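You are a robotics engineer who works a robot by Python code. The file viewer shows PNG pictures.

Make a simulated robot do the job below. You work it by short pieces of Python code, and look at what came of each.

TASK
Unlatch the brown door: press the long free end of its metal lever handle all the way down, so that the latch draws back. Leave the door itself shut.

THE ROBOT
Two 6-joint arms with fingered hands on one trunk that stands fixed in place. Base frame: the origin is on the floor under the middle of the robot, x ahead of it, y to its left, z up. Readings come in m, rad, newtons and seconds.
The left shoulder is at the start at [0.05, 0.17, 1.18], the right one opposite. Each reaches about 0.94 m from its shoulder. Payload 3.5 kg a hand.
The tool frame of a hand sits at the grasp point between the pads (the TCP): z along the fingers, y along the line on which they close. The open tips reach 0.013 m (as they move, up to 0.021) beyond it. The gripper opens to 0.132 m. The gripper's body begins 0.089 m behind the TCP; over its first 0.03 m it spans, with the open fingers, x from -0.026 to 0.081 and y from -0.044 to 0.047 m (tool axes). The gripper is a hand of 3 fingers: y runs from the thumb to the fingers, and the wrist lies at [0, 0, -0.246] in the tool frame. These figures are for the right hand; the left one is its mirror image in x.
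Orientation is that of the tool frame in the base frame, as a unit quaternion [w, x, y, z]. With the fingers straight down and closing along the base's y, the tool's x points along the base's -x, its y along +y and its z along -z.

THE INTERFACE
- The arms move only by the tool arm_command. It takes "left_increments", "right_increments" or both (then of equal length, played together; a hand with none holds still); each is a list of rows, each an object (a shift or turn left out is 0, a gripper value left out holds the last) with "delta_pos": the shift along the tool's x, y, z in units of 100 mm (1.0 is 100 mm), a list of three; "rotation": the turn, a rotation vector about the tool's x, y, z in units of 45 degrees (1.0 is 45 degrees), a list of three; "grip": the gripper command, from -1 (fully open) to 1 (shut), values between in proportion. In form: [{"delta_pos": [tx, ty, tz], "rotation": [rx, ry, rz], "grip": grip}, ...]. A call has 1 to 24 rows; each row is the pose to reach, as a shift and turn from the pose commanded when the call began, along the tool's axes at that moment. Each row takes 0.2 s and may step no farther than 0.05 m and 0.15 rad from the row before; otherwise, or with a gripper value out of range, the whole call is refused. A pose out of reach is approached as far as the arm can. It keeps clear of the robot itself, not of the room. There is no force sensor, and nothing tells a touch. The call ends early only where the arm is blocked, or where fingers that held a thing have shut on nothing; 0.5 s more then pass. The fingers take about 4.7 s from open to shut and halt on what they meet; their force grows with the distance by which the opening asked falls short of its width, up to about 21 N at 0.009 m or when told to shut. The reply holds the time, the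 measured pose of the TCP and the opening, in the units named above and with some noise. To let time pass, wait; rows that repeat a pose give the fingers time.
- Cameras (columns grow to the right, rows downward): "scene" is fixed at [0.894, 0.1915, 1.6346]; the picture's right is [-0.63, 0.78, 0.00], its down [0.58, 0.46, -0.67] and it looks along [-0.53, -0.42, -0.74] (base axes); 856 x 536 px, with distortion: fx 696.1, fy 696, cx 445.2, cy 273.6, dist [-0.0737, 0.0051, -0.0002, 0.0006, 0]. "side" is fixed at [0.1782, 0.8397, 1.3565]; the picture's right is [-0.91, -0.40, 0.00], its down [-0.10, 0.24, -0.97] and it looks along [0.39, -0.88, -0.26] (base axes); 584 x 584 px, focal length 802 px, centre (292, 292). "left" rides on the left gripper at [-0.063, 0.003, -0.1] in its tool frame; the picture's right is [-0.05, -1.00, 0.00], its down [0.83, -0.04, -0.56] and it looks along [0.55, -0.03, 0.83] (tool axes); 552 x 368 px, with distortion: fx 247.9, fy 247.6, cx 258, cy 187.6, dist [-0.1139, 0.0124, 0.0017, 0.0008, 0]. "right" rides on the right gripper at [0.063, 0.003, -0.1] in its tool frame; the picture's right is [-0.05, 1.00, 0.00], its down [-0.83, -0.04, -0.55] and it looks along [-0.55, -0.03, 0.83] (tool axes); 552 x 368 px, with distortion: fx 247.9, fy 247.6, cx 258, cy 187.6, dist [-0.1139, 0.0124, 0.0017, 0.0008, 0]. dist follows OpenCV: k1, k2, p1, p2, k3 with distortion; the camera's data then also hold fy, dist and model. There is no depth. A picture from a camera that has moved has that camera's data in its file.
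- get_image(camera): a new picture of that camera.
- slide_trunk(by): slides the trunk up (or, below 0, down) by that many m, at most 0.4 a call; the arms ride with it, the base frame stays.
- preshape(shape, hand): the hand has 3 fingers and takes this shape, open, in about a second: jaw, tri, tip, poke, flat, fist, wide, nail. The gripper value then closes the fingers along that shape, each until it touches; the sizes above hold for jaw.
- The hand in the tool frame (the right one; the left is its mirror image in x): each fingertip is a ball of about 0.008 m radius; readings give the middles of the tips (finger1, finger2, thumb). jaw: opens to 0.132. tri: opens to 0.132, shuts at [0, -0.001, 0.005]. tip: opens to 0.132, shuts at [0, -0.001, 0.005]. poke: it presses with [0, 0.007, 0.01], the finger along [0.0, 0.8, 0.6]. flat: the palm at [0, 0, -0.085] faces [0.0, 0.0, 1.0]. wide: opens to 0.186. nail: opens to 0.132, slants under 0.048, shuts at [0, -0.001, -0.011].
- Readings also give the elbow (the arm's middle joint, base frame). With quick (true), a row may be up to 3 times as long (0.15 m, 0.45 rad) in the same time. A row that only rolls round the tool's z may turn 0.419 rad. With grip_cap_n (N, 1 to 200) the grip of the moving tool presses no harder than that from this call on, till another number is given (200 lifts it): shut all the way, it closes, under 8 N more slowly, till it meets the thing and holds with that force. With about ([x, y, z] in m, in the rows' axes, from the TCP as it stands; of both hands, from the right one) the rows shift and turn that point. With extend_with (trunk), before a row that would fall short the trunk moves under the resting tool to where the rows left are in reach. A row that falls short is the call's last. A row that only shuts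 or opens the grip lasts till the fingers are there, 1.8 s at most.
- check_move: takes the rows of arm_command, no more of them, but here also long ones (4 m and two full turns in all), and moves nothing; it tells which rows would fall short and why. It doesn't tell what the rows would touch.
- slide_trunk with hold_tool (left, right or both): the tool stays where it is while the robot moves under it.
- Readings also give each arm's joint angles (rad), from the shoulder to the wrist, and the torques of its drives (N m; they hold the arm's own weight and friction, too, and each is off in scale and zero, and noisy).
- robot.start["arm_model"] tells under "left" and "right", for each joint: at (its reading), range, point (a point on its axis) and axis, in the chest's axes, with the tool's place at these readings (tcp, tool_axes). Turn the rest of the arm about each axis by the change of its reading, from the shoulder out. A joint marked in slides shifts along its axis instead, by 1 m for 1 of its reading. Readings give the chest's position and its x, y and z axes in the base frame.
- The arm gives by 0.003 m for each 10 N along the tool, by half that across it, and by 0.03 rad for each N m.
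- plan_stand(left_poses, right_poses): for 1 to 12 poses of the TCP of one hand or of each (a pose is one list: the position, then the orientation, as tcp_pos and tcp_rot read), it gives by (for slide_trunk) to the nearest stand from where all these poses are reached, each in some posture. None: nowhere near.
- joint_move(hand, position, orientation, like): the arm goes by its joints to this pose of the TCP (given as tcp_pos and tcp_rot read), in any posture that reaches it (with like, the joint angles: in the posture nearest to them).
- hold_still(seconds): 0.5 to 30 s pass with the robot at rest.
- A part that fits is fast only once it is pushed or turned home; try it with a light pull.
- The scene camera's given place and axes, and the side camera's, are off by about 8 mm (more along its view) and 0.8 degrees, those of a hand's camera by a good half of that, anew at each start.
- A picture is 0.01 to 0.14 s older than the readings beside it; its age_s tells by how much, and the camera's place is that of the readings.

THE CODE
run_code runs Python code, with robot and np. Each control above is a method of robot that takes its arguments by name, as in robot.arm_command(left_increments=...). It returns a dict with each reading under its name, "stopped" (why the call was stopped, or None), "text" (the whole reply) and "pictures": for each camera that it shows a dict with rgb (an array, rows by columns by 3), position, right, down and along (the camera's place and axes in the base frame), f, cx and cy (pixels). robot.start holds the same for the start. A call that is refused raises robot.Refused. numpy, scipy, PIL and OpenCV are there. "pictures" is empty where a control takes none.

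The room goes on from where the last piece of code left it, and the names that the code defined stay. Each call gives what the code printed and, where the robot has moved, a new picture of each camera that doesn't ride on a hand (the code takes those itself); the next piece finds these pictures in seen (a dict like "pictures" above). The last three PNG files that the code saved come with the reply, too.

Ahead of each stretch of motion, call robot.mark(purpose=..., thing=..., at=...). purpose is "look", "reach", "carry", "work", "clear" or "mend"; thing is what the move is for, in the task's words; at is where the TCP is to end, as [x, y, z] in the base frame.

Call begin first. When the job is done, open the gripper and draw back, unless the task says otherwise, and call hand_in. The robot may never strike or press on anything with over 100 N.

Request:
begin()

```text
The code runs in /workdir/runs/start0.
time_s: 0.0
left_tcp_pos: [0.6726, 0.0615, 1.1199]
left_tcp_rot: [0.0, 0.0, 1.0, 0.0]
left_finger_gap: 0.132
left_shape: jaw
left_fingertips: [[-0.0119, 0.0736, 0.0043], [0.0125, 0.0732, 0.0054], [0.0002, -0.0756, 0.0035]]
left_joint angles: [-0.173, 1.857, 0.0, 0.237, 0.0, -1.857, 1.744]
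left_joint torques: [-1.05, 12.91, -0.02, 5.79, -0.06, 0.0, 0.03]
left_elbow: [0.5794, 0.0786, 1.3387]
right_tcp_pos: [0.6828, -0.171, 1.0793]
right_tcp_rot: [-0.001, 0.0, 1.0, 0.0]
right_finger_gap: 0.132
right_shape: jaw
right_fingertips: [[0.012, 0.0738, 0.0059], [-0.012, 0.074, 0.0053], [-0.0004, -0.0745, 0.0044]]
right_joint angles: [0.0, 1.798, 0.0, 0.229, 0.0, -1.798, -1.571]
right_joint torques: [-0.22, 15.55, -0.42, 5.88, 0.07, 0.06, 0.02]
right_elbow: [0.5839, -0.1662, 1.3042]
trunk travel left (down, up): [-0.665, 0.045]
chest position: [0.0008, -0.0002, 1.1802]
chest axes: [[1.0, 0.0, -0.0004], [0.0, 1.0, 0.0001], [0.0004, -0.0001, 1.0]]
at 0 s; pictures: scene, side
```

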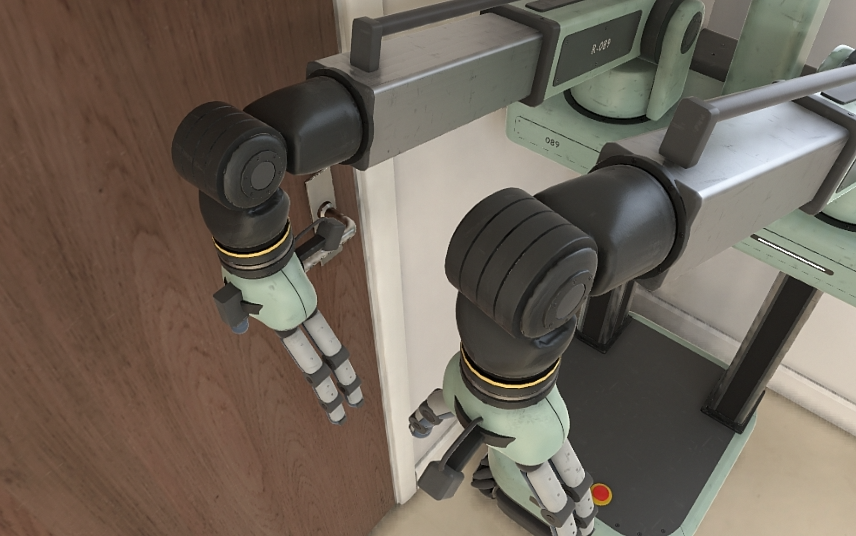

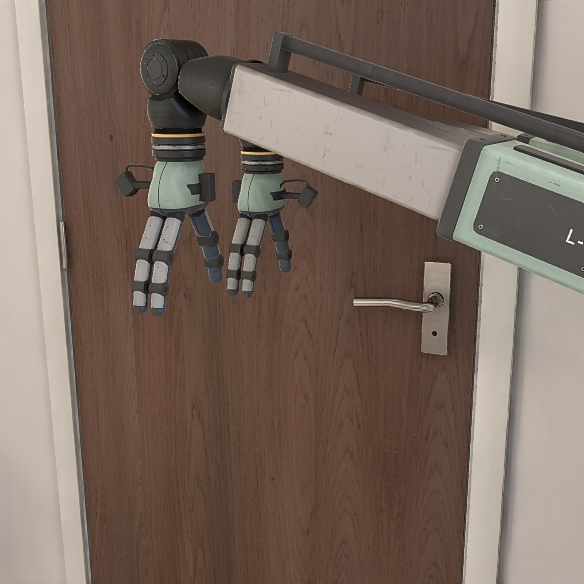

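```python
import json, cv2
from PIL import Image
print(robot.start.keys())
print(robot.start['arm_model'])
P={}
for c in ['scene','side','left','right']:
    r=robot.get_image(camera=c)
    p=r['pictures'][c]; P[c]=p
    print(c,{k:v for k,v in p.items() if k!='rgb'})
def crop(p,box,s,name):
    im=Image.fromarray(p['rgb']).crop(box); im=im.resize((im.width*s,im.height*s),Image.BICUBIC); im.save(name)
crop(P['side'],(330,240,490,380),6,'a.png')
crop(P['scene'],(270,150,390,290),6,'b.png')
crop(P['right'],(0,0,552,368),2,'c.png')
```

```text
dict_keys(['stopped', 'text', 'time_s', 'left_tcp_pos', 'left_tcp_rot', 'left_finger_gap', 'left_shape', 'left_fingertips', 'left_joint angles', 'left_joint torques', 'left_elbow', 'right_tcp_pos', 'right_tcp_rot', 'right_finger_gap', 'right_shape', 'right_fingertips', 'right_joint angles', 'right_joint torques', 'right_elbow', 'trunk travel left (down, up)', 'chest position', 'chest axes', 'pictures', 'arm_model'])
{'left': {'at': [-0.17279, 1.85633, 0.00017, 0.23806, 0.0, -1.85651, 1.74358], 'range': [[-1.8675, 1.8675], [0.66323, 2.40855], [0.0, 0.0], [0.0, 0.27925], [-2.86234, 2.86234], [-2.00713, 2.00713], [-3.00197, 3.00197]], 'point': [[0.0496, 0.1701, -0.1293], [0.0495, 0.1702, 0.0007], [0.3331, 0.1207, 0.0853], [0.5769, 0.0781, 0.1581], [0.5769, 0.0781, 0.1581], [0.6714, 0.0616, 0.1864], [0.6714, 0.0616, 0.1214]], 'axis': [[-0.0004, 0.0001, 1.0], [-0.1719, -0.9851, 0.0001], [0.0, 0.0, 0.0], [0.9451, -0.1649, 0.2821], [-0.9451, 0.1649, -0.2821], [-0.1719, -0.9851, 0.0], [-0.0004, 0.0001, 1.0]], 'slides': [False, False, False, True, False, False, False], 'tcp': [0.6715, 0.0616, -0.06], 'tool_axes': [[-1.0, 0.0, -0.0004], [0.0, 1.0, -0.0001], [0.0004, -0.0001, -1.0]]}, 'right': {'at': [0.0, 1.79839, 0.0, 0.22881, 0.0, -1.79839,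 -1.5708], 'range': [[-1.8675, 1.8675], [0.66323, 2.40855], [0.0, 0.0], [0.0, 0.27925], [-2.86234, 2.86234], [-2.00713, 2.00713], [-3.00197, 3.00197]], 'point': [[0.0496, -0.1699, -0.1293], [0.0495, -0.1698, 0.0007], [0.3418, -0.1698, 0.0686], [0.5841, -0.1698, 0.1248], [0.5841, -0.1698, 0.1248], [0.6815, -0.1698, 0.1474], [0.6815, -0.1698, 0.0824]], 'axis': [[0.0004, -0.0001, -1.0], [0.0, -1.0, 0.0001], [0.0, 0.0, 0.0], [0.9741, 0.0, 0.2261], [0.9741, 0.0, 0.2261], [0.0, -1.0, 0.0002], [0.0004, -0.0002, -1.0]], 'slides': [False, False, False, True, False, False, False], 'tcp': [0.6816, -0.1699, -0.0989], 'tool_axes': [[-1.0, 0.0001, -0.0004], [0.0001, 1.0, -0.0002], [0.0004, -0.0002, -1.0]]}}
scene {'position': array([0.894 , 0.1915, 1.6346]), 'right': array([-0.6251,  0.7806,  0.    ]), 'down': array([ 0.5775,  0.4625, -0.6727]), 'along': array([-0.5251, -0.4205, -0.7399]), 'f': 696.1, 'cx': 445.2, 'cy': 273.6, 'fy': 696.0, 'dist': array([-0.0737,  0.0051, -0.0002,  0.0006,  0.    ]), 'model': 'radial', 'age_s': 0.031}
side {'position': array([0.1782, 0.8397, 1.3565]), 'right': array([-0.9148, -0.4039,  0.    ]), 'down': array([-0.1046,  0.2368, -0.9659]), 'along': array([ 0.3901, -0.8836, -0.2589]), 'f': 802.3, 'cx': 292.0, 'cy': 292.0, 'age_s': 0.048}
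left {'position': array([0.7346, 0.066 , 1.2183]), 'right': array([ 5.180e-02, -9.986e-01, -4.000e-04]), 'down': array([-0.8297, -0.0432,  0.5565]), 'along': array([-0.5558, -0.0284, -0.8308]), 'f': 247.9, 'cx': 258.0, 'cy': 187.6, 'fy': 247.6, 'dist': array([-0.1139,  0.0124,  0.0017,  0.0008,  0.    ]), 'model': 'radial', 'age_s': 0.046}
right {'position': array([ 0.6178, -0.167 ,  1.1806]), 'right': array([0.0521, 0.9986, 0.0013]), 'down': array([ 0.8307, -0.0441,  0.5548]), 'along': array([ 0.5542, -0.0279, -0.832 ]), 'f': 247.9, 'cx': 258.0, 'cy': 187.6, 'fy': 247.6, 'dist': array([-0.1139,  0.0124,  0.0017,  0.0008,  0.    ]), 'model': 'radial', 'age_s': 0.047}
at 0 s; pictures: a.png, b.png, c.png
```

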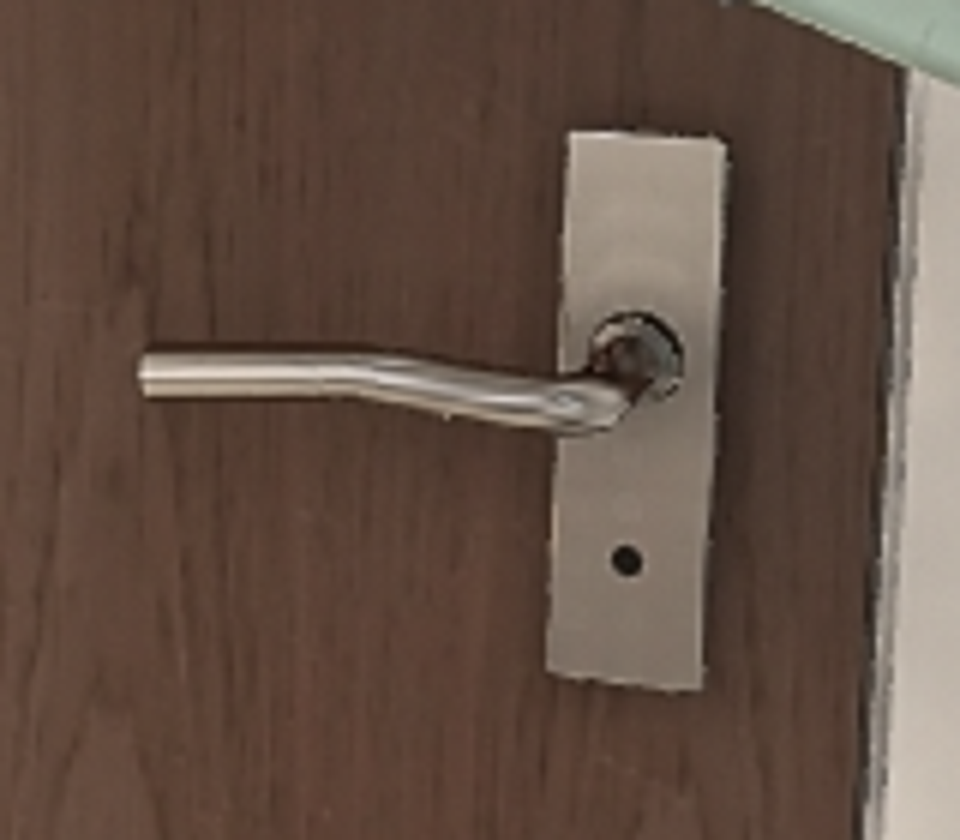

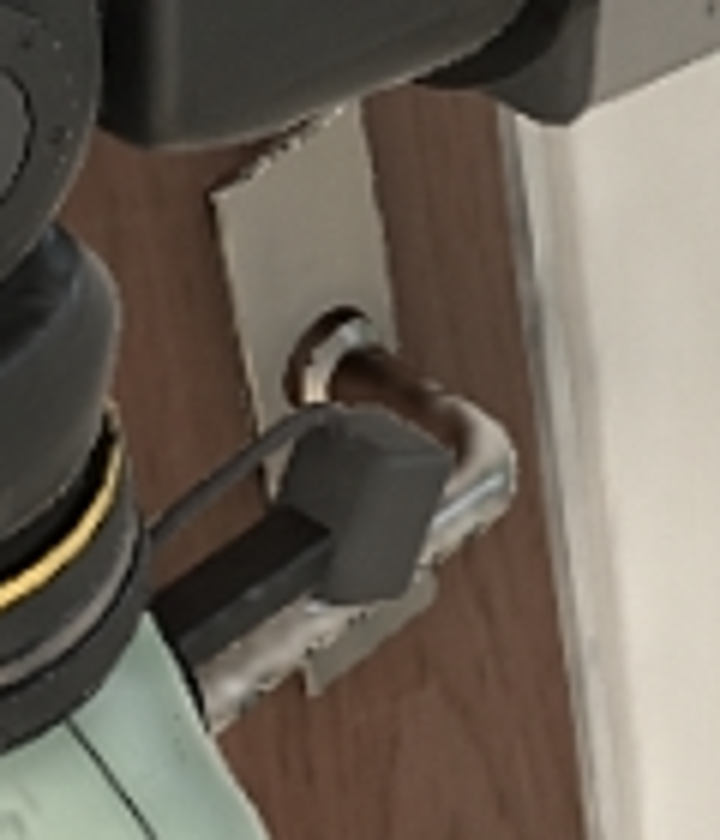

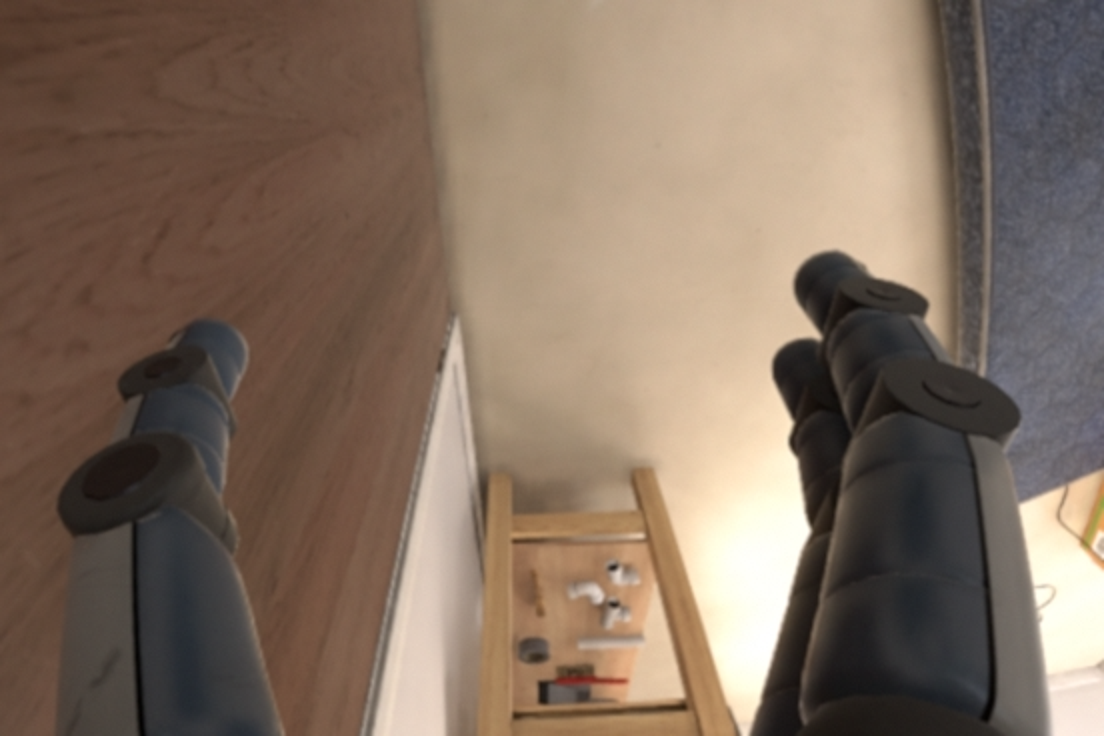

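```python
def ray(p,uv):
    K=np.array([[p['f'],0,p['cx']],[0,p.get('fy',p['f']),p['cy']],[0,0,1.]])
    d=np.array(p.get('dist',np.zeros(5)),float)
    x=cv2.undistortPointsIter(np.array([[uv]],float),K,d,None,None,(3,100,1e-10))[0,0]
    v=x[0]*np.array(p['right'])+x[1]*np.array(p['down'])+np.array(p['along'])
    return np.array(p['position']),v/np.linalg.norm(v)
def proj(p,X):
    K=np.array([[p['f'],0,p['cx']],[0,p.get('fy',p['f']),p['cy']],[0,0,1.]])
    d=np.array(p.get('dist',np.zeros(5)),float)
    Rm=np.array([p['right'],p['down'],p['along']])
    Xc=(np.atleast_2d(X)-p['position'])@Rm.T
    return cv2.projectPoints(Xc,np.zeros(3),np.zeros(3),K,d)[0][:,0]
def tri(rays):
    A=np.zeros((3,3));b=np.zeros(3)
    for o,v in rays:
        M=np.eye(3)-np.outer(v,v);A+=M;b+=M@o
    X=np.linalg.solve(A,b)
    return X,[np.linalg.norm(np.cross(X-o,v)) for o,v in rays]
np.set_printoptions(precision=4,suppress=True)
sa=lambda u,v:(330+u/6-.5,240+v/6-.5)
sb=lambda u,v:(270+u/6-.5,150+v/6-.5)
for n,a,b in [('TL',(570,132),(215,193)),('rose',(637,357),(333,368)),('BL',(547,672),(312,695)),('elbow',(598,402),(480,465))]:
    print(n,tri([ray(P['side'],sa(*a)),ray(P['scene'],sb(*b))]))
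crop(P['left'],(0,0,552,368),2,'c.png')
crop(P['scene'],(0,0,856,536),2,'a.png')
crop(P['side'],(0,0,584,584),2,'b.png')
```

```text
TL (array([ 0.4835, -0.3593,  1.0768]), [np.float64(0.0024607945463416573), np.float64(0.0024607945463416816)])
rose (array([ 0.4635, -0.3552,  1.0181]), [np.float64(0.004290949770754643), np.float64(0.004290949770754846)])
BL (array([ 0.4841, -0.3575,  0.9282]), [np.float64(0.003908925696583859), np.float64(0.003908925696583791)])
elbow (array([ 0.4632, -0.3106,  1.0168]), [np.float64(0.005486781737187744), np.float64(0.005486781737187748)])
at 0 s; pictures: c.png, a.png, b.png
```

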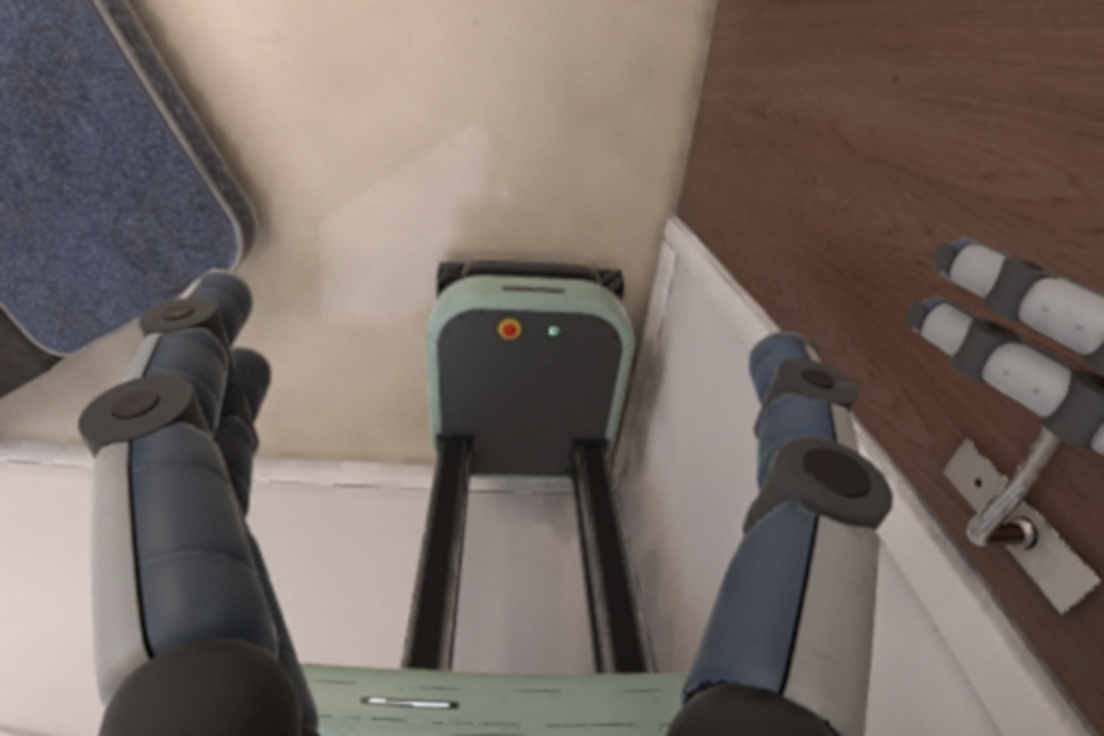

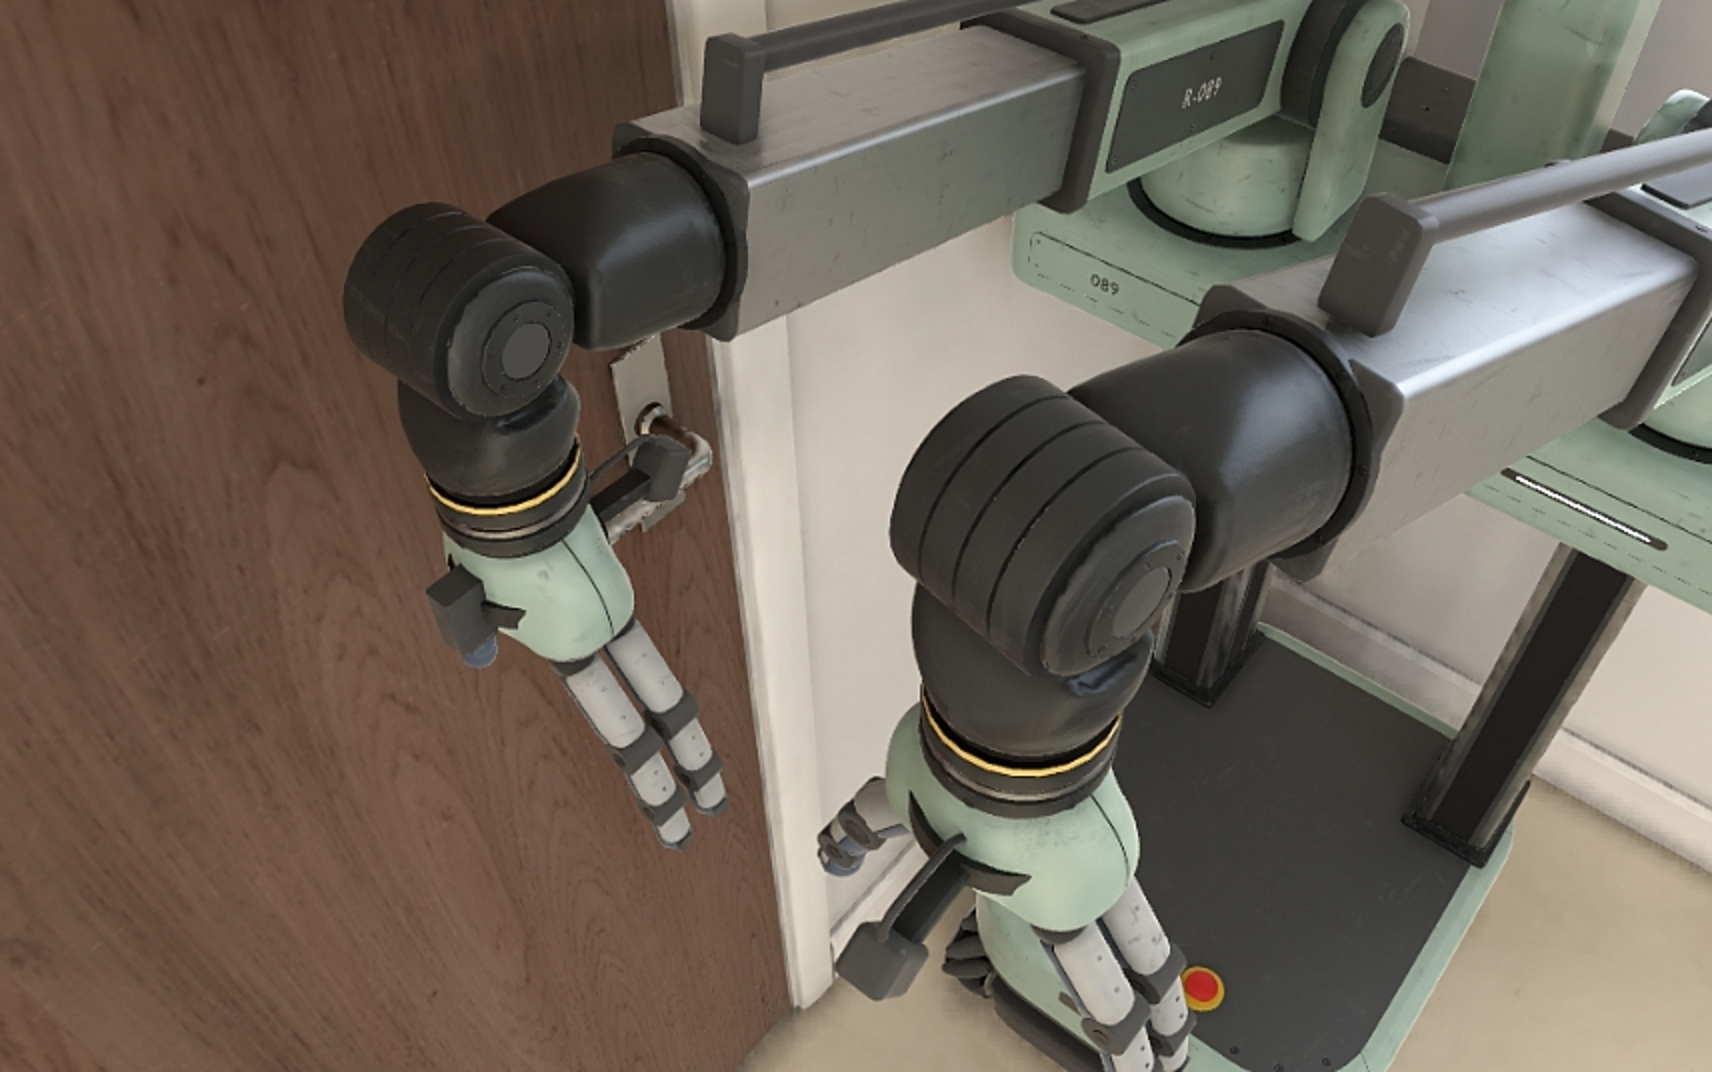

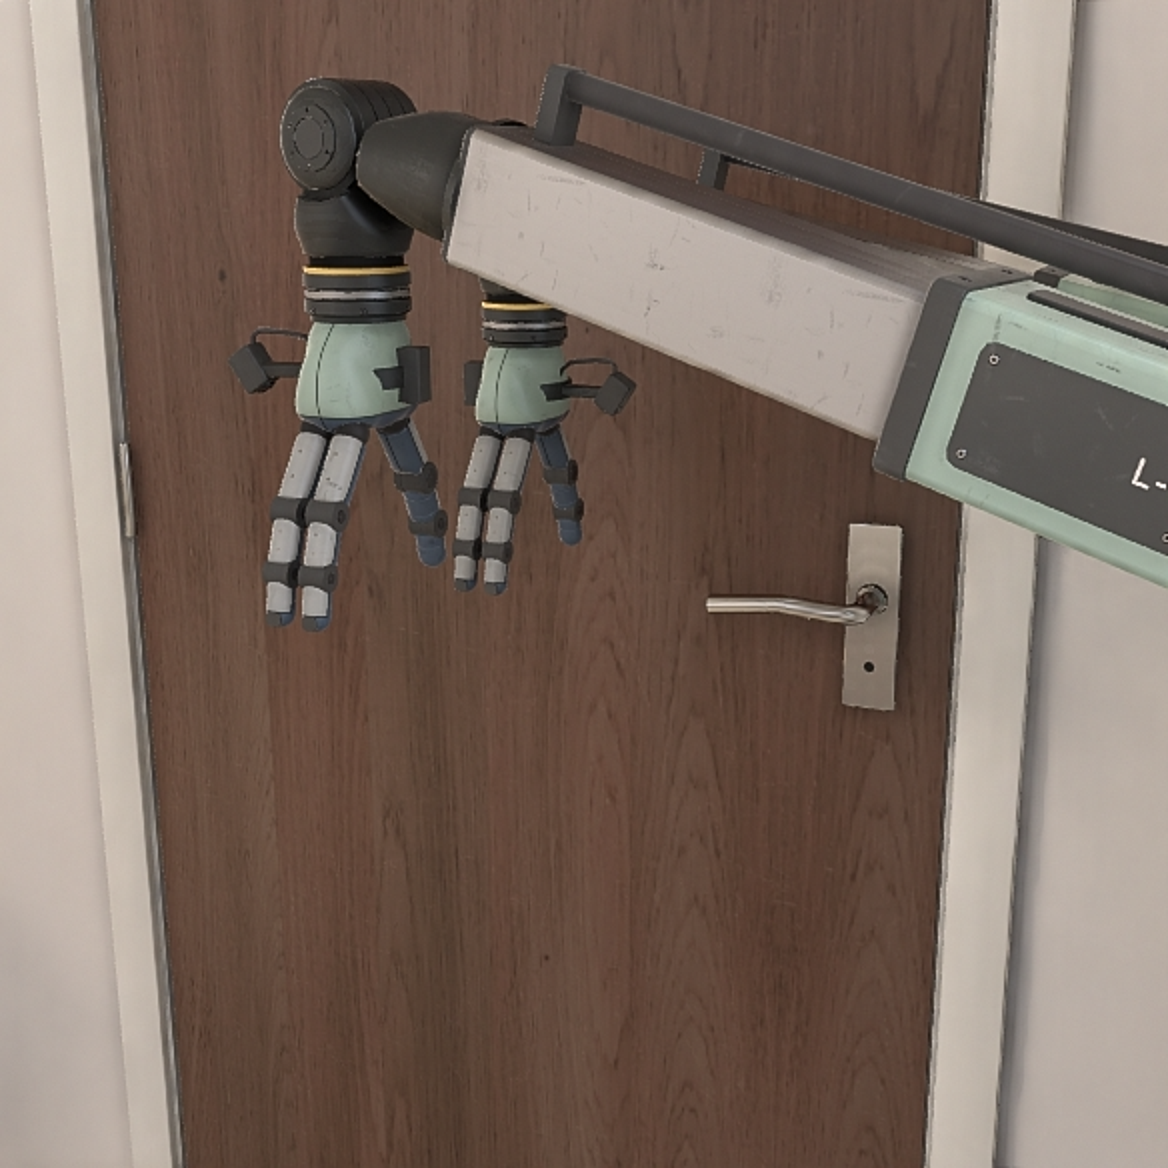

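```python
from scipy.spatial.transform import Rotation as Rot
def Rq(q): return Rot.from_quat([q[1],q[2],q[3],q[0]]).as_matrix()
def tips(r,h): return np.array(r[h+'_tcp_pos'])+np.array(r[h+'_fingertips'])@Rq(r[h+'_tcp_rot']).T
def avg(c,n=6):
    ims=[];
    for i in range(n):
        p=robot.get_image(camera=c)['pictures'][c]; ims.append(p['rgb'].astype(float))
    p=dict(p);p['rgb']=np.mean(ims,0).round().astype(np.uint8);return p
def over(p,box,s,name,pts=[],lines=[]):
    im=np.array(Image.fromarray(p['rgb']).crop(box).resize(((box[2]-box[0])*s,(box[3]-box[1])*s),Image.BICUBIC))
    f=lambda uv:(int(round((uv[0]+.5-box[0])*s)),int(round((uv[1]+.5-box[1])*s)))
    if len(pts):
        for uv in proj(p,np.array(pts)): cv2.circle(im,f(uv),3,(255,0,0),-1)
    for L in lines:
        q=proj(p,np.array(L))
        for a,b in zip(q[:-1],q[1:]): cv2.line(im,f(a),f(b),(0,255,0),1)
    Image.fromarray(im).save(name)
for c in P: P[c]=avg(c)
T=np.vstack([tips(robot.start,'left'),tips(robot.start,'right')])
print(T)
over(P['side'],(120,230,310,330),7,'a.png',T)
over(P['scene'],(200,300,450,450),5,'b.png',T)
over(P['left'],(432,100,552,320),6,'c.png',list(T)+[[0.4635,-0.3552,1.0181],[0.4632,-0.3106,1.0168],[0.4835,-0.3593,1.0768],[0.4841,-0.3575,0.9282]])
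```

```text
[[ 0.6845  0.1351  1.1156]
 [ 0.6601  0.1347  1.1145]
 [ 0.6724 -0.0141  1.1164]
 [ 0.6708 -0.0972  1.0734]
 [ 0.6948 -0.097   1.074 ]
 [ 0.6832 -0.2455  1.0749]]
at 0 s; pictures: a.png, b.png, c.png
```

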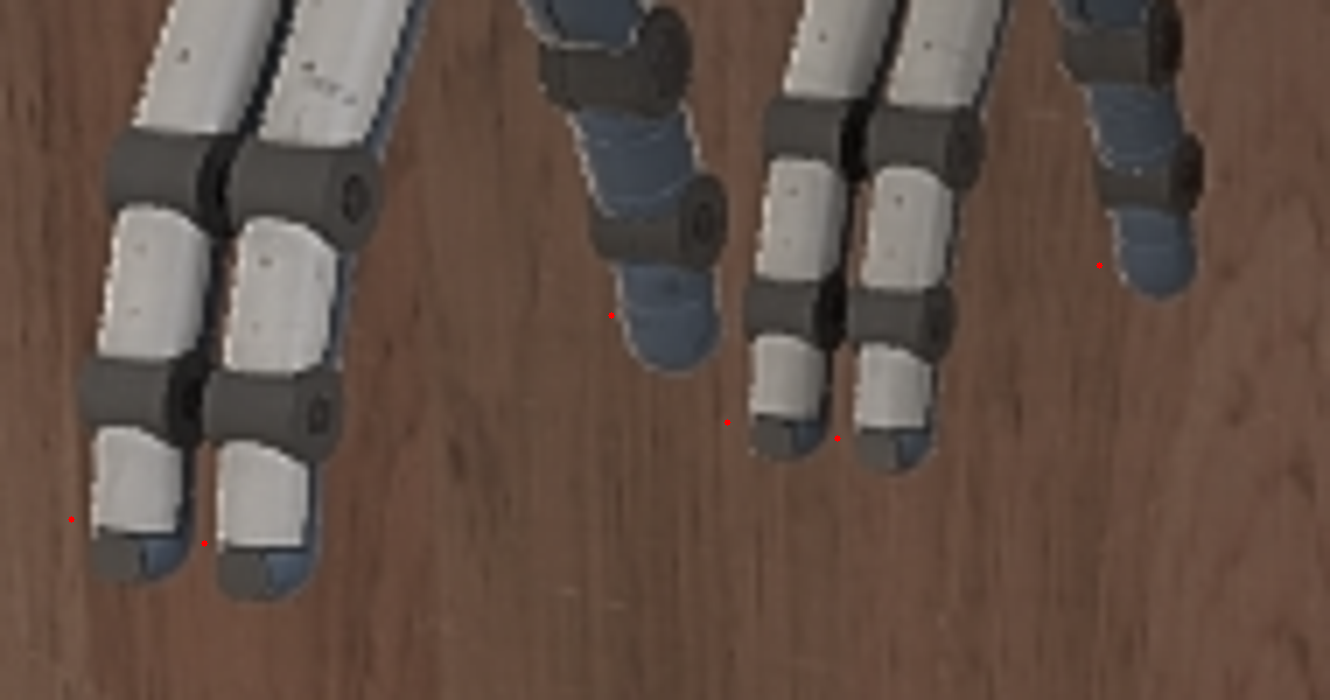

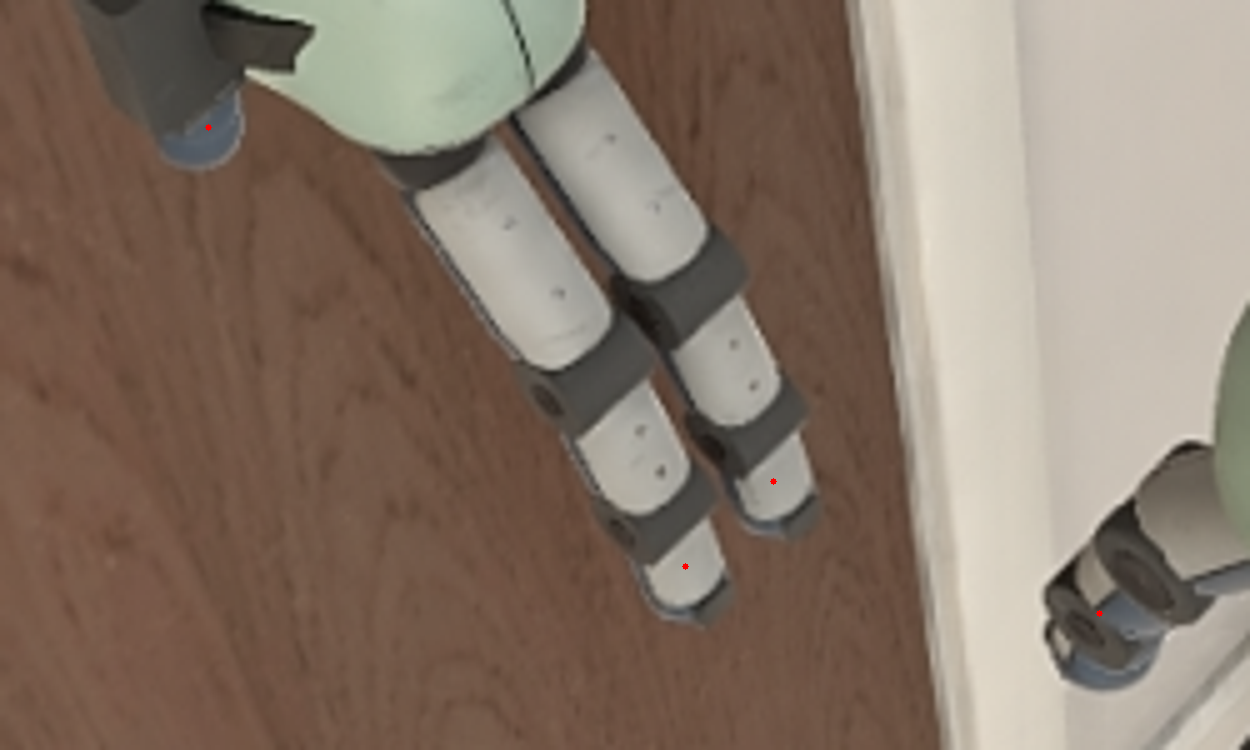

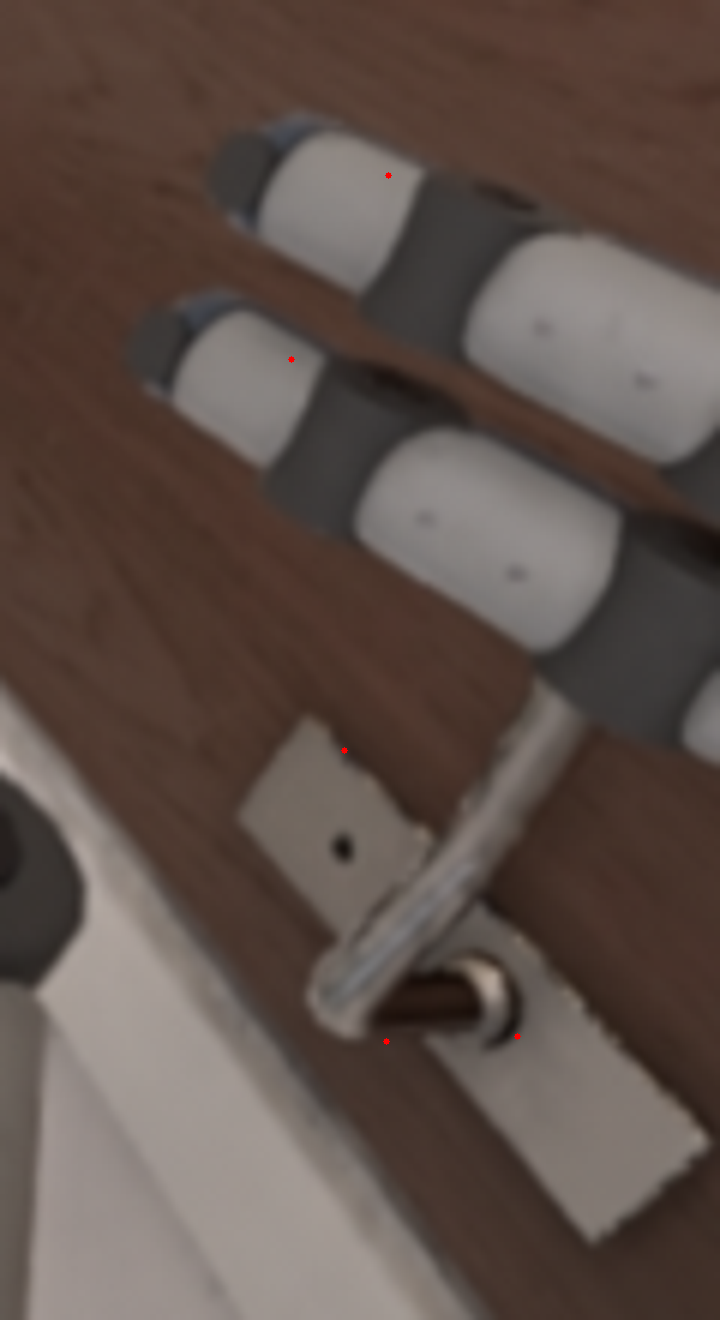

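```python
from scipy.optimize import least_squares
r=robot.get_image(camera='side'); print(r.keys()); print(r['text'])
cv_=lambda box,s:(lambda u,v:np.array([box[0]+u/s-.5,box[1]+v/s-.5]))
s7=cv_((120,230),7); c5=cv_((200,300),5); l6=cv_((432,100),6)
over(P['side'],(340,250,460,365),9,'a.png')
over(P['scene'],(290,160,370,280),9,'b.png')
```

```text
dict_keys(['stopped', 'text', 'taken', 'pictures'])
taken
at 0 s; pictures: a.png, b.png
```

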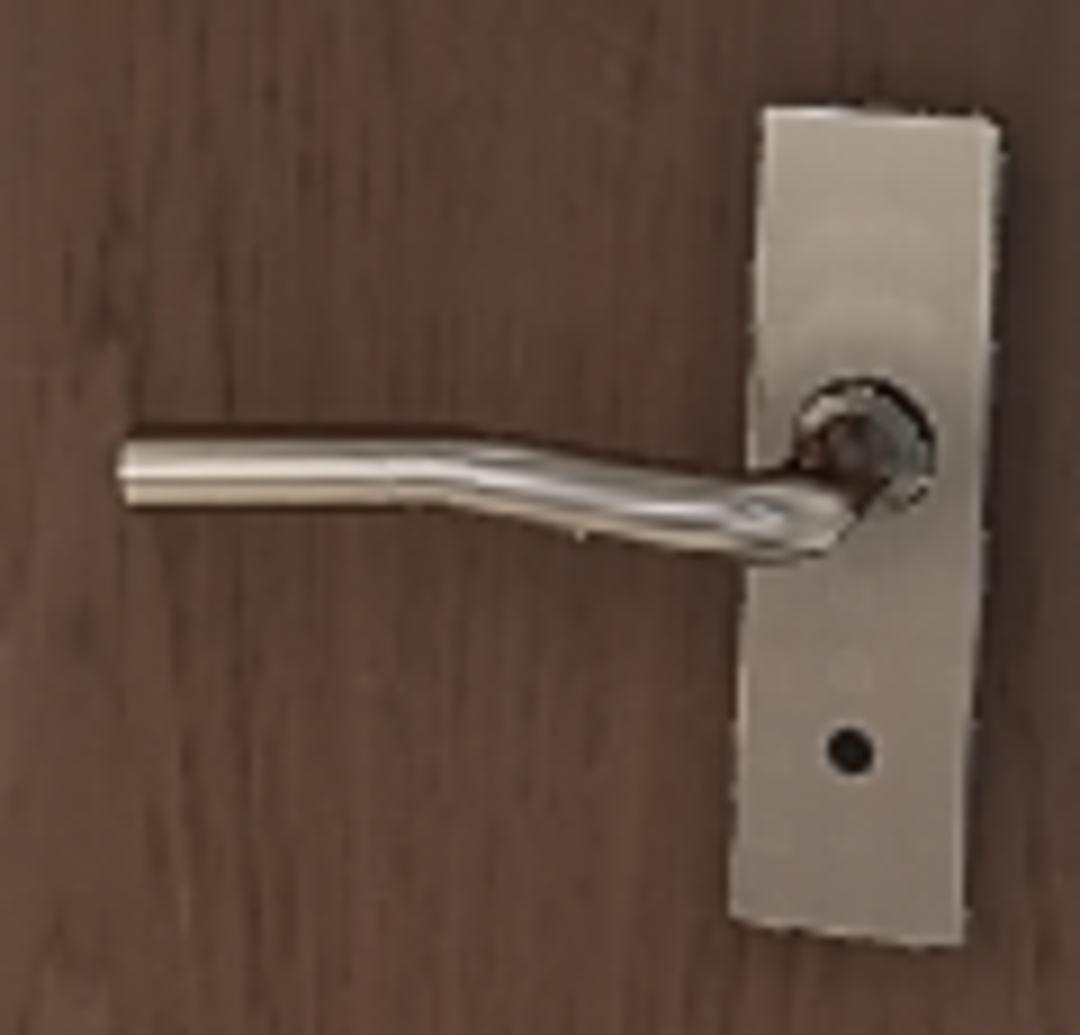

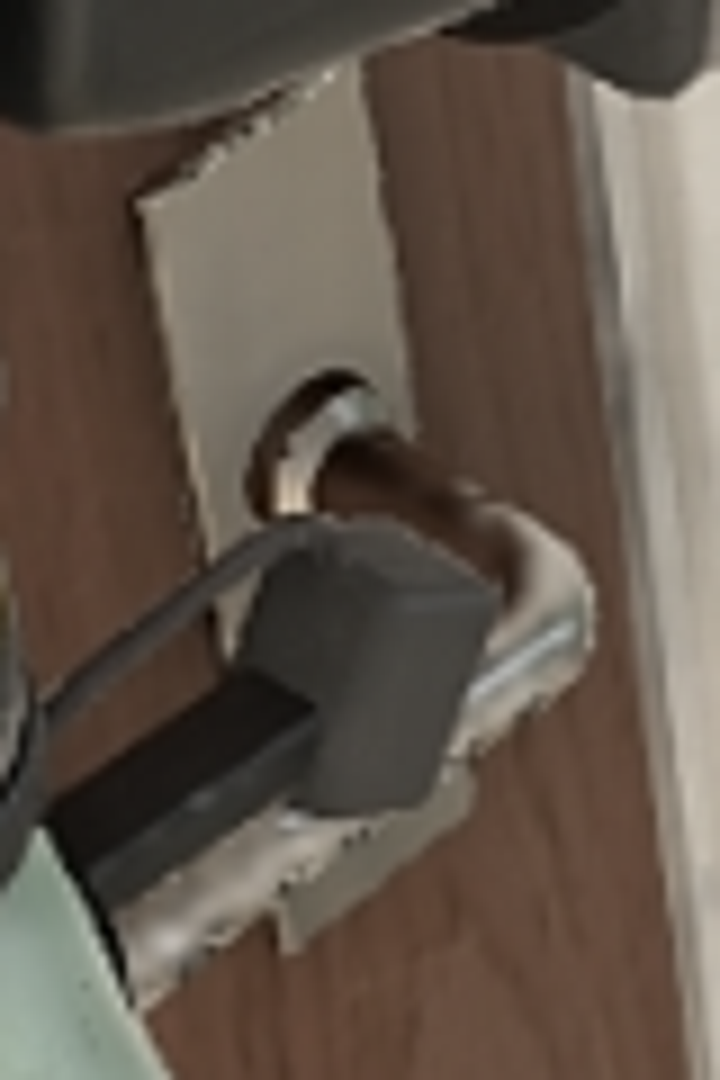

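```python
s9=cv_((340,250),9); c9=cv_((290,160),9); h2=cv_((0,0),2)
known=[('side',T[0],s7(138,535),1.2),('side',T[1],s7(266,553),1.2),('side',T[2],s7(672,327),1.2),('side',T[3],s7(893,433),1),('side',T[4],s7(788,421),1),('side',T[5],s7(1157,260),1),
('scene',T[3],c5(775,497),1.5),('scene',T[4],c5(688,583),1.5),('scene',T[5],c5(200,128),1.5),('scene',T[2],c5(1105,635),2),
('left',T[3],l6(215,355),4),('left',T[4],l6(297,182),4)]
obs={'TL':{'side':s9(765,108),'scene':c9(140,207),'left':l6(710,1140)},
'TR':{'side':s9(997,122),'left':l6(592,1245)},
'BL':{'side':s9(730,916),'scene':c9(286,955),'left':l6(307,715)},
'BR':{'side':s9(962,947),'scene':c9(475,806),'left':l6(237,817)},
'key':{'side':s9(850,751),'left':l6(343,849)},
'rose':{'side':s9(862,447),'scene':c9(333,462),'left':l6(473,1000)},
'elbow':{'side':s9(795,517),'scene':c9(545,610),'left':l6(345,998)}}
names=list(obs); cams=['side','scene','left']
def adj(p,x):
    q=dict(p);Rr=Rot.from_rotvec(x[3:]).as_matrix()
    q['position']=p['position']+x[:3]
    for k in ['right','down','along']: q[k]=Rr@p[k]
    return q
def res(x):
    C={c:adj(P[c],x[6*i:6*i+6]) for i,c in enumerate(cams)}
    X=dict(zip(names,x[18:].reshape(-1,3)));o=[]
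    for i,c in enumerate(cams):
        k=.6 if c=='left' else 1
        o+=list(x[6*i:6*i+3]/(.007*k))+list(x[6*i+3:6*i+6]/(.01*k))
    for c,Xk,uv,s in known: o+=list((proj(C[c],Xk)[0]-uv)/s)
    for n in names:
        for c,uv in obs[n].items(): o+=list((proj(C[c],X[n])[0]-uv)/(1.5 if n=='elbow' else .6))
    o+=list((X['TL']-X['BL'])[:2]/.0005)+list((X['TR']-X['BR'])[:2]/.0005)+[(X['TL']-X['TR'])[2]/.0005,(X['BL']-X['BR'])[2]/.0005]
    return np.array(o)
x0=np.r_[np.zeros(18),np.concatenate([tri([ray(P[c],uv) for c,uv in obs[n].items()])[0] for n in names])]
S=least_squares(res,x0,x_scale=.01); print(S.cost,S.x[:18].reshape(3,6))
CX={c:S.x[6*i:6*i+6] for i,c in enumerate(cams)}
C={c:adj(P[c],CX[c]) for c in cams}
X=dict(zip(names,S.x[18:].reshape(-1,3)))
for n in X: print(n,X[n])
print(np.sqrt(np.diag(np.linalg.inv(S.jac.T@S.jac)))[18:].reshape(-1,3))
def hit(p,uv,ax,val):
    o,v=ray(p,uv);return o+v*(val-o[ax])/v[ax]
for uv in [(120,472),(280,472),(440,473),(600,503),(740,517)]:
    print(uv,hit(C['side'],s9(*uv),1,X['elbow'][1]),hit(C['side'],s9(*uv),2,X['elbow'][2]))
for uv in [(560,700),(490,820),(420,915)]:
    print('l',uv,hit(C['left'],l6(*uv),1,X['elbow'][1]),hit(C['left'],l6(*uv),2,X['elbow'][2]))
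print('door foot', [hit(C['left'],h2(*uv),2,0.005) for uv in [(716,0),(678,212)]],[hit(P['right'],h2(*uv),2,0.005) for uv in [(416,0),(450,315)]])
```

```text
9.462619135690987 [[ 0.0021  0.0022  0.0054  0.0072 -0.0047  0.0059]
 [-0.0078 -0.0082 -0.0048  0.0056 -0.0039  0.0038]
 [ 0.0032 -0.0035  0.006  -0.0048  0.0056  0.0014]]
TL [ 0.4921 -0.3511  1.0784]
TR [ 0.451  -0.3504  1.0785]
BL [ 0.4922 -0.351   0.9299]
BR [ 0.451  -0.3506  0.9299]
key [ 0.4718 -0.3492  0.9641]
rose [ 0.4715 -0.3463  1.02  ]
elbow [ 0.4724 -0.3033  1.0181]
[[0.0013 0.0026 0.0017]
 [0.0015 0.0028 0.0017]
 [0.0014 0.0026 0.0021]
 [0.0015 0.0028 0.0021]
 [0.0015 0.0031 0.0021]
 [0.0015 0.0027 0.0019]
 [0.002  0.0033 0.0025]]
(120, 472) [ 0.5919 -0.3033  1.0137] [ 0.5866 -0.2888  1.0181]
(280, 472) [ 0.5625 -0.3033  1.0169] [ 0.5612 -0.2994  1.0181]
(440, 473) [ 0.5338 -0.3033  1.0199] [ 0.5357 -0.3095  1.0181]
(600, 503) [ 0.5054 -0.3033  1.0178] [ 0.5051 -0.3022  1.0181]
(740, 517) [ 0.4811 -0.3033  1.0181] [ 0.481  -0.3032  1.0181]
l (560, 700) [ 0.5682 -0.3033  1.0139] [ 0.5717 -0.2959  1.0181]
l (490, 820) [ 0.5354 -0.3033  1.0178] [ 0.5357 -0.3028  1.0181]
l (420, 915) [ 0.5048 -0.3033  1.019 ] [ 0.5038 -0.3049  1.0181]
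door foot [array([ 0.8865, -0.351 ,  0.005 ]), array([ 0.425 , -0.3589,  0.005 ])] [array([ 0.4863, -0.3611,  0.005 ]), array([ 1.197 , -0.3731,  0.005 ])]
at 0 s; pictures: none, as the robot has not moved
```

```python
R0=np.diag([-1.,1,-1])
cmd={'p':np.array([0.6825,-0.1704,1.0805]),'R':R0.copy()}
def rows_for(poses,grips=None):
    rows=[]
    for i,(p,R) in enumerate(poses):
        d={'delta_pos':list(map(float,cmd['R'].T@(p-cmd['p'])/.1)),'rotation':list(map(float,Rot.from_matrix(cmd['R'].T@R).as_rotvec()/(np.pi/4)))}
        if grips is not None and grips[i] is not None: d['grip']=float(grips[i])
        rows.append(d)
    return rows
Rx=lambda a:Rot.from_euler('x',a,degrees=True).as_matrix()
Ry=lambda a:Rot.from_euler('y',a,degrees=True).as_matrix()
TILT=12; piv=np.array([0.4716,-0.3033,1.019]); f1=np.array([0.012,0.008,0.005])
def press_pose(th,lift=0.,r=0.092,n=0.0115,dy=0.004):
    h=min(max(th,0)*0.4,20)
    R=Ry(h)@Rx(-TILT)@R0
    c=piv+Ry(th)@np.array([r-0.008*np.radians(max(th,0)-h),dy,n+lift])
    return c-R@f1,R
pa,Ra=press_pose(0,0.025); print(pa,Ra)
ps=[(pa,Ra)]+[press_pose(t) for t in (0,15,30,45,60)]
for p,R in ps: print(p)
print(robot.check_move(right_increments=rows_for(ps))['text'])
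```

```text
[ 0.5756 -0.3061  1.0621] [[-1.      0.      0.    ]
 [ 0.      0.9781 -0.2079]
 [ 0.     -0.2079 -0.9781]]
[ 0.5756 -0.3061  1.0621]
[ 0.5756 -0.3061  1.0371]
[ 0.5748 -0.3061  1.0119]
[ 0.5679 -0.3061  0.9881]
[ 0.5556 -0.3061  0.9673]
[ 0.5383 -0.3061  0.952 ]
every row is in reach
right fingertips at the last pose, as now bent (base frame): [[0.52, -0.234, 0.937], [0.542, -0.234, 0.929], [0.542, -0.38, 0.963]]
at 0 s; pictures: scene, side
```

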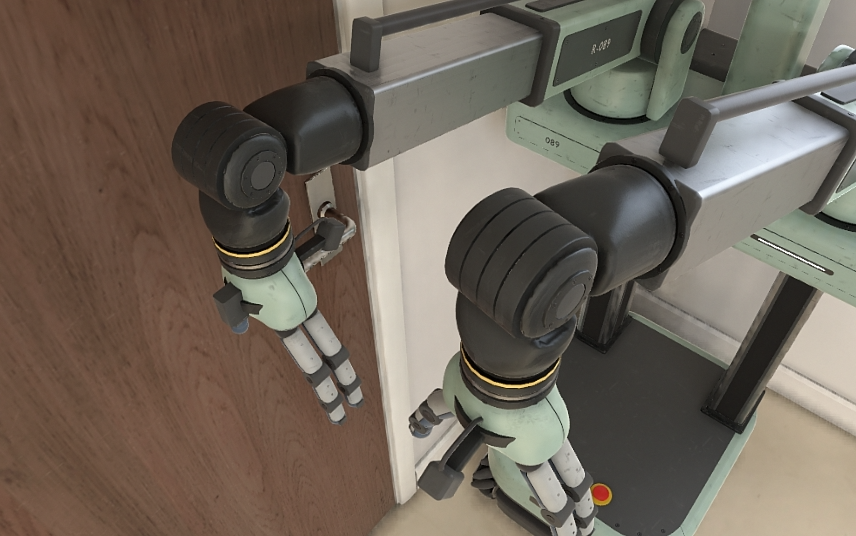

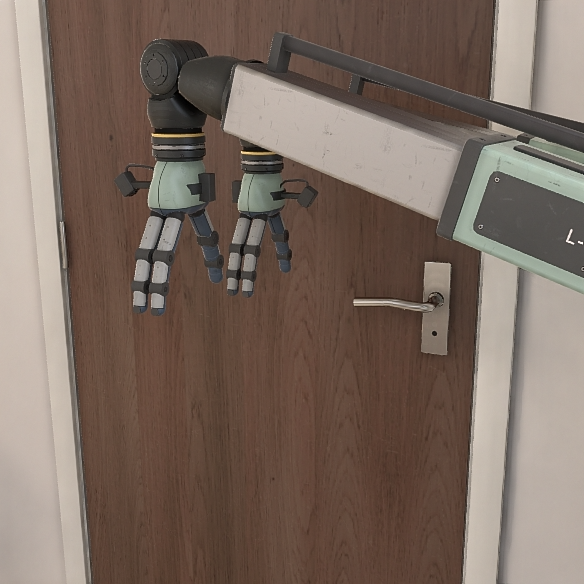

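```python
log=[]
def go(poses,grips=None,**k):
    r=robot.arm_command(right_increments=rows_for(poses,grips),**k)
    cmd['p'],cmd['R']=poses[-1][0].copy(),poses[-1][1].copy()
    log.append(r)
    print('stopped',r['stopped'],'t',r['time_s'],'tcp',r['right_tcp_pos'],'err',np.array(r['right_tcp_pos'])-cmd['p'],'roterr',Rot.from_matrix(Rq(r['right_tcp_rot'])@cmd['R'].T).as_rotvec())
    print('  tips',r['right_fingertips'],'gap',r['right_finger_gap'],'\n  q',r['right_joint angles'],'tau',r['right_joint torques'])
    return r
def interp(a,b,s):
    return a[0]+(b[0]-a[0])*s, Rot.from_rotvec(Rot.from_matrix(b[1]@a[1].T).as_rotvec()*s).as_matrix()@a[1]
sm=lambda s:s*s*(3-2*s)
N=22
a=(cmd['p'].copy(),cmd['R'].copy())
robot.mark(purpose='reach',thing='long free end of the lever handle',at=list(map(float,pa)))
r=go([interp(a,(pa,Ra),sm((i+1)/N)) for i in range(N)],[1]*N)
print(r['text'])
Q={c:avg(c,4) for c in ['side','scene','left','right']}
Tr=tips(r,'right');print(Tr)
lev=np.array([[0.4716,-0.346,1.019],[0.4716,-0.3033,1.019],[0.5054,-0.3033,1.018],[0.5338,-0.3033,1.0199],[0.5919,-0.3033,1.0137]])
over(Q['right'],(0,0,552,368),2,'a.png',Tr,[lev])
over(adj(Q['side'],CX['side']),(300,200,460,365),6,'b.png',Tr,[lev])
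over(adj(Q['left'],CX['left']),(432,100,552,320),5,'c.png',Tr,[lev])
```

```text
stopped None t 5.8 tcp [0.5754, -0.3054, 1.0615] err [-0.0002  0.0007 -0.0006] roterr [0.0012 0.0004 0.004 ]
  tips [[0.0121, 0.0012, 0.0036], [-0.0117, 0.0012, 0.0036], [0.0, -0.0047, 0.0017]] gap 0.0001 
  q [0.159, 1.799, 0.0, 0.126, -0.211, -1.761, -1.777] tau [0.27, 13.19, -0.63, 5.94, -0.12, 0.24, -0.03]
time_s: 5.8
left_tcp_pos: [0.6729, 0.0613, 1.12]
left_tcp_rot: [0.0, 0.0, 1.0, 0.0]
left_finger_gap: 0.132
left_shape: jaw
left_fingertips: [[-0.0119, 0.0736, 0.0043], [0.0125, 0.0732, 0.0054], [0.0002, -0.0756, 0.0035]]
left_joint angles: [-0.173, 1.857, 0.0, 0.239, 0.0, -1.857, 1.744]
left_joint torques: [-1.2, 13.12, -0.09, 6.09, -0.05, 0.01, 0.08]
left_elbow: [0.5776, 0.0783, 1.3376]
right_tcp_pos: [0.5754, -0.3054, 1.0615]
right_tcp_rot: [0.0, -0.002, 0.995, -0.104]
right_finger_gap: 0.0001
right_shape: jaw
right_fingertips: [[0.0121, 0.0012, 0.0036], [-0.0117, 0.0012, 0.0036], [0.0, -0.0047, 0.0017]]
right_joint angles: [0.159, 1.799, 0.0, 0.126, -0.211, -1.761, -1.777]
right_joint torques: [0.27, 13.19, -0.63, 5.94, -0.12, 0.24, -0.03]
right_elbow: [0.4816, -0.2414, 1.2806]
right joints allow a turn about the tool's z of: [4.712, -1.222]
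trunk travel left (down, up): [-0.665, 0.045]
chest position: [0.0006, -0.0003, 1.1802]
chest axes: [[1.0, 0.0, -0.0003], [0.0, 1.0, 0.0002], [0.0003, -0.0002, 1.0]]
[[ 0.5633 -0.305   1.0577]
 [ 0.5871 -0.3049  1.0577]
 [ 0.5754 -0.3103  1.0608]]
at 6 s; pictures: scene, side, a.png, b.png, c.png
```

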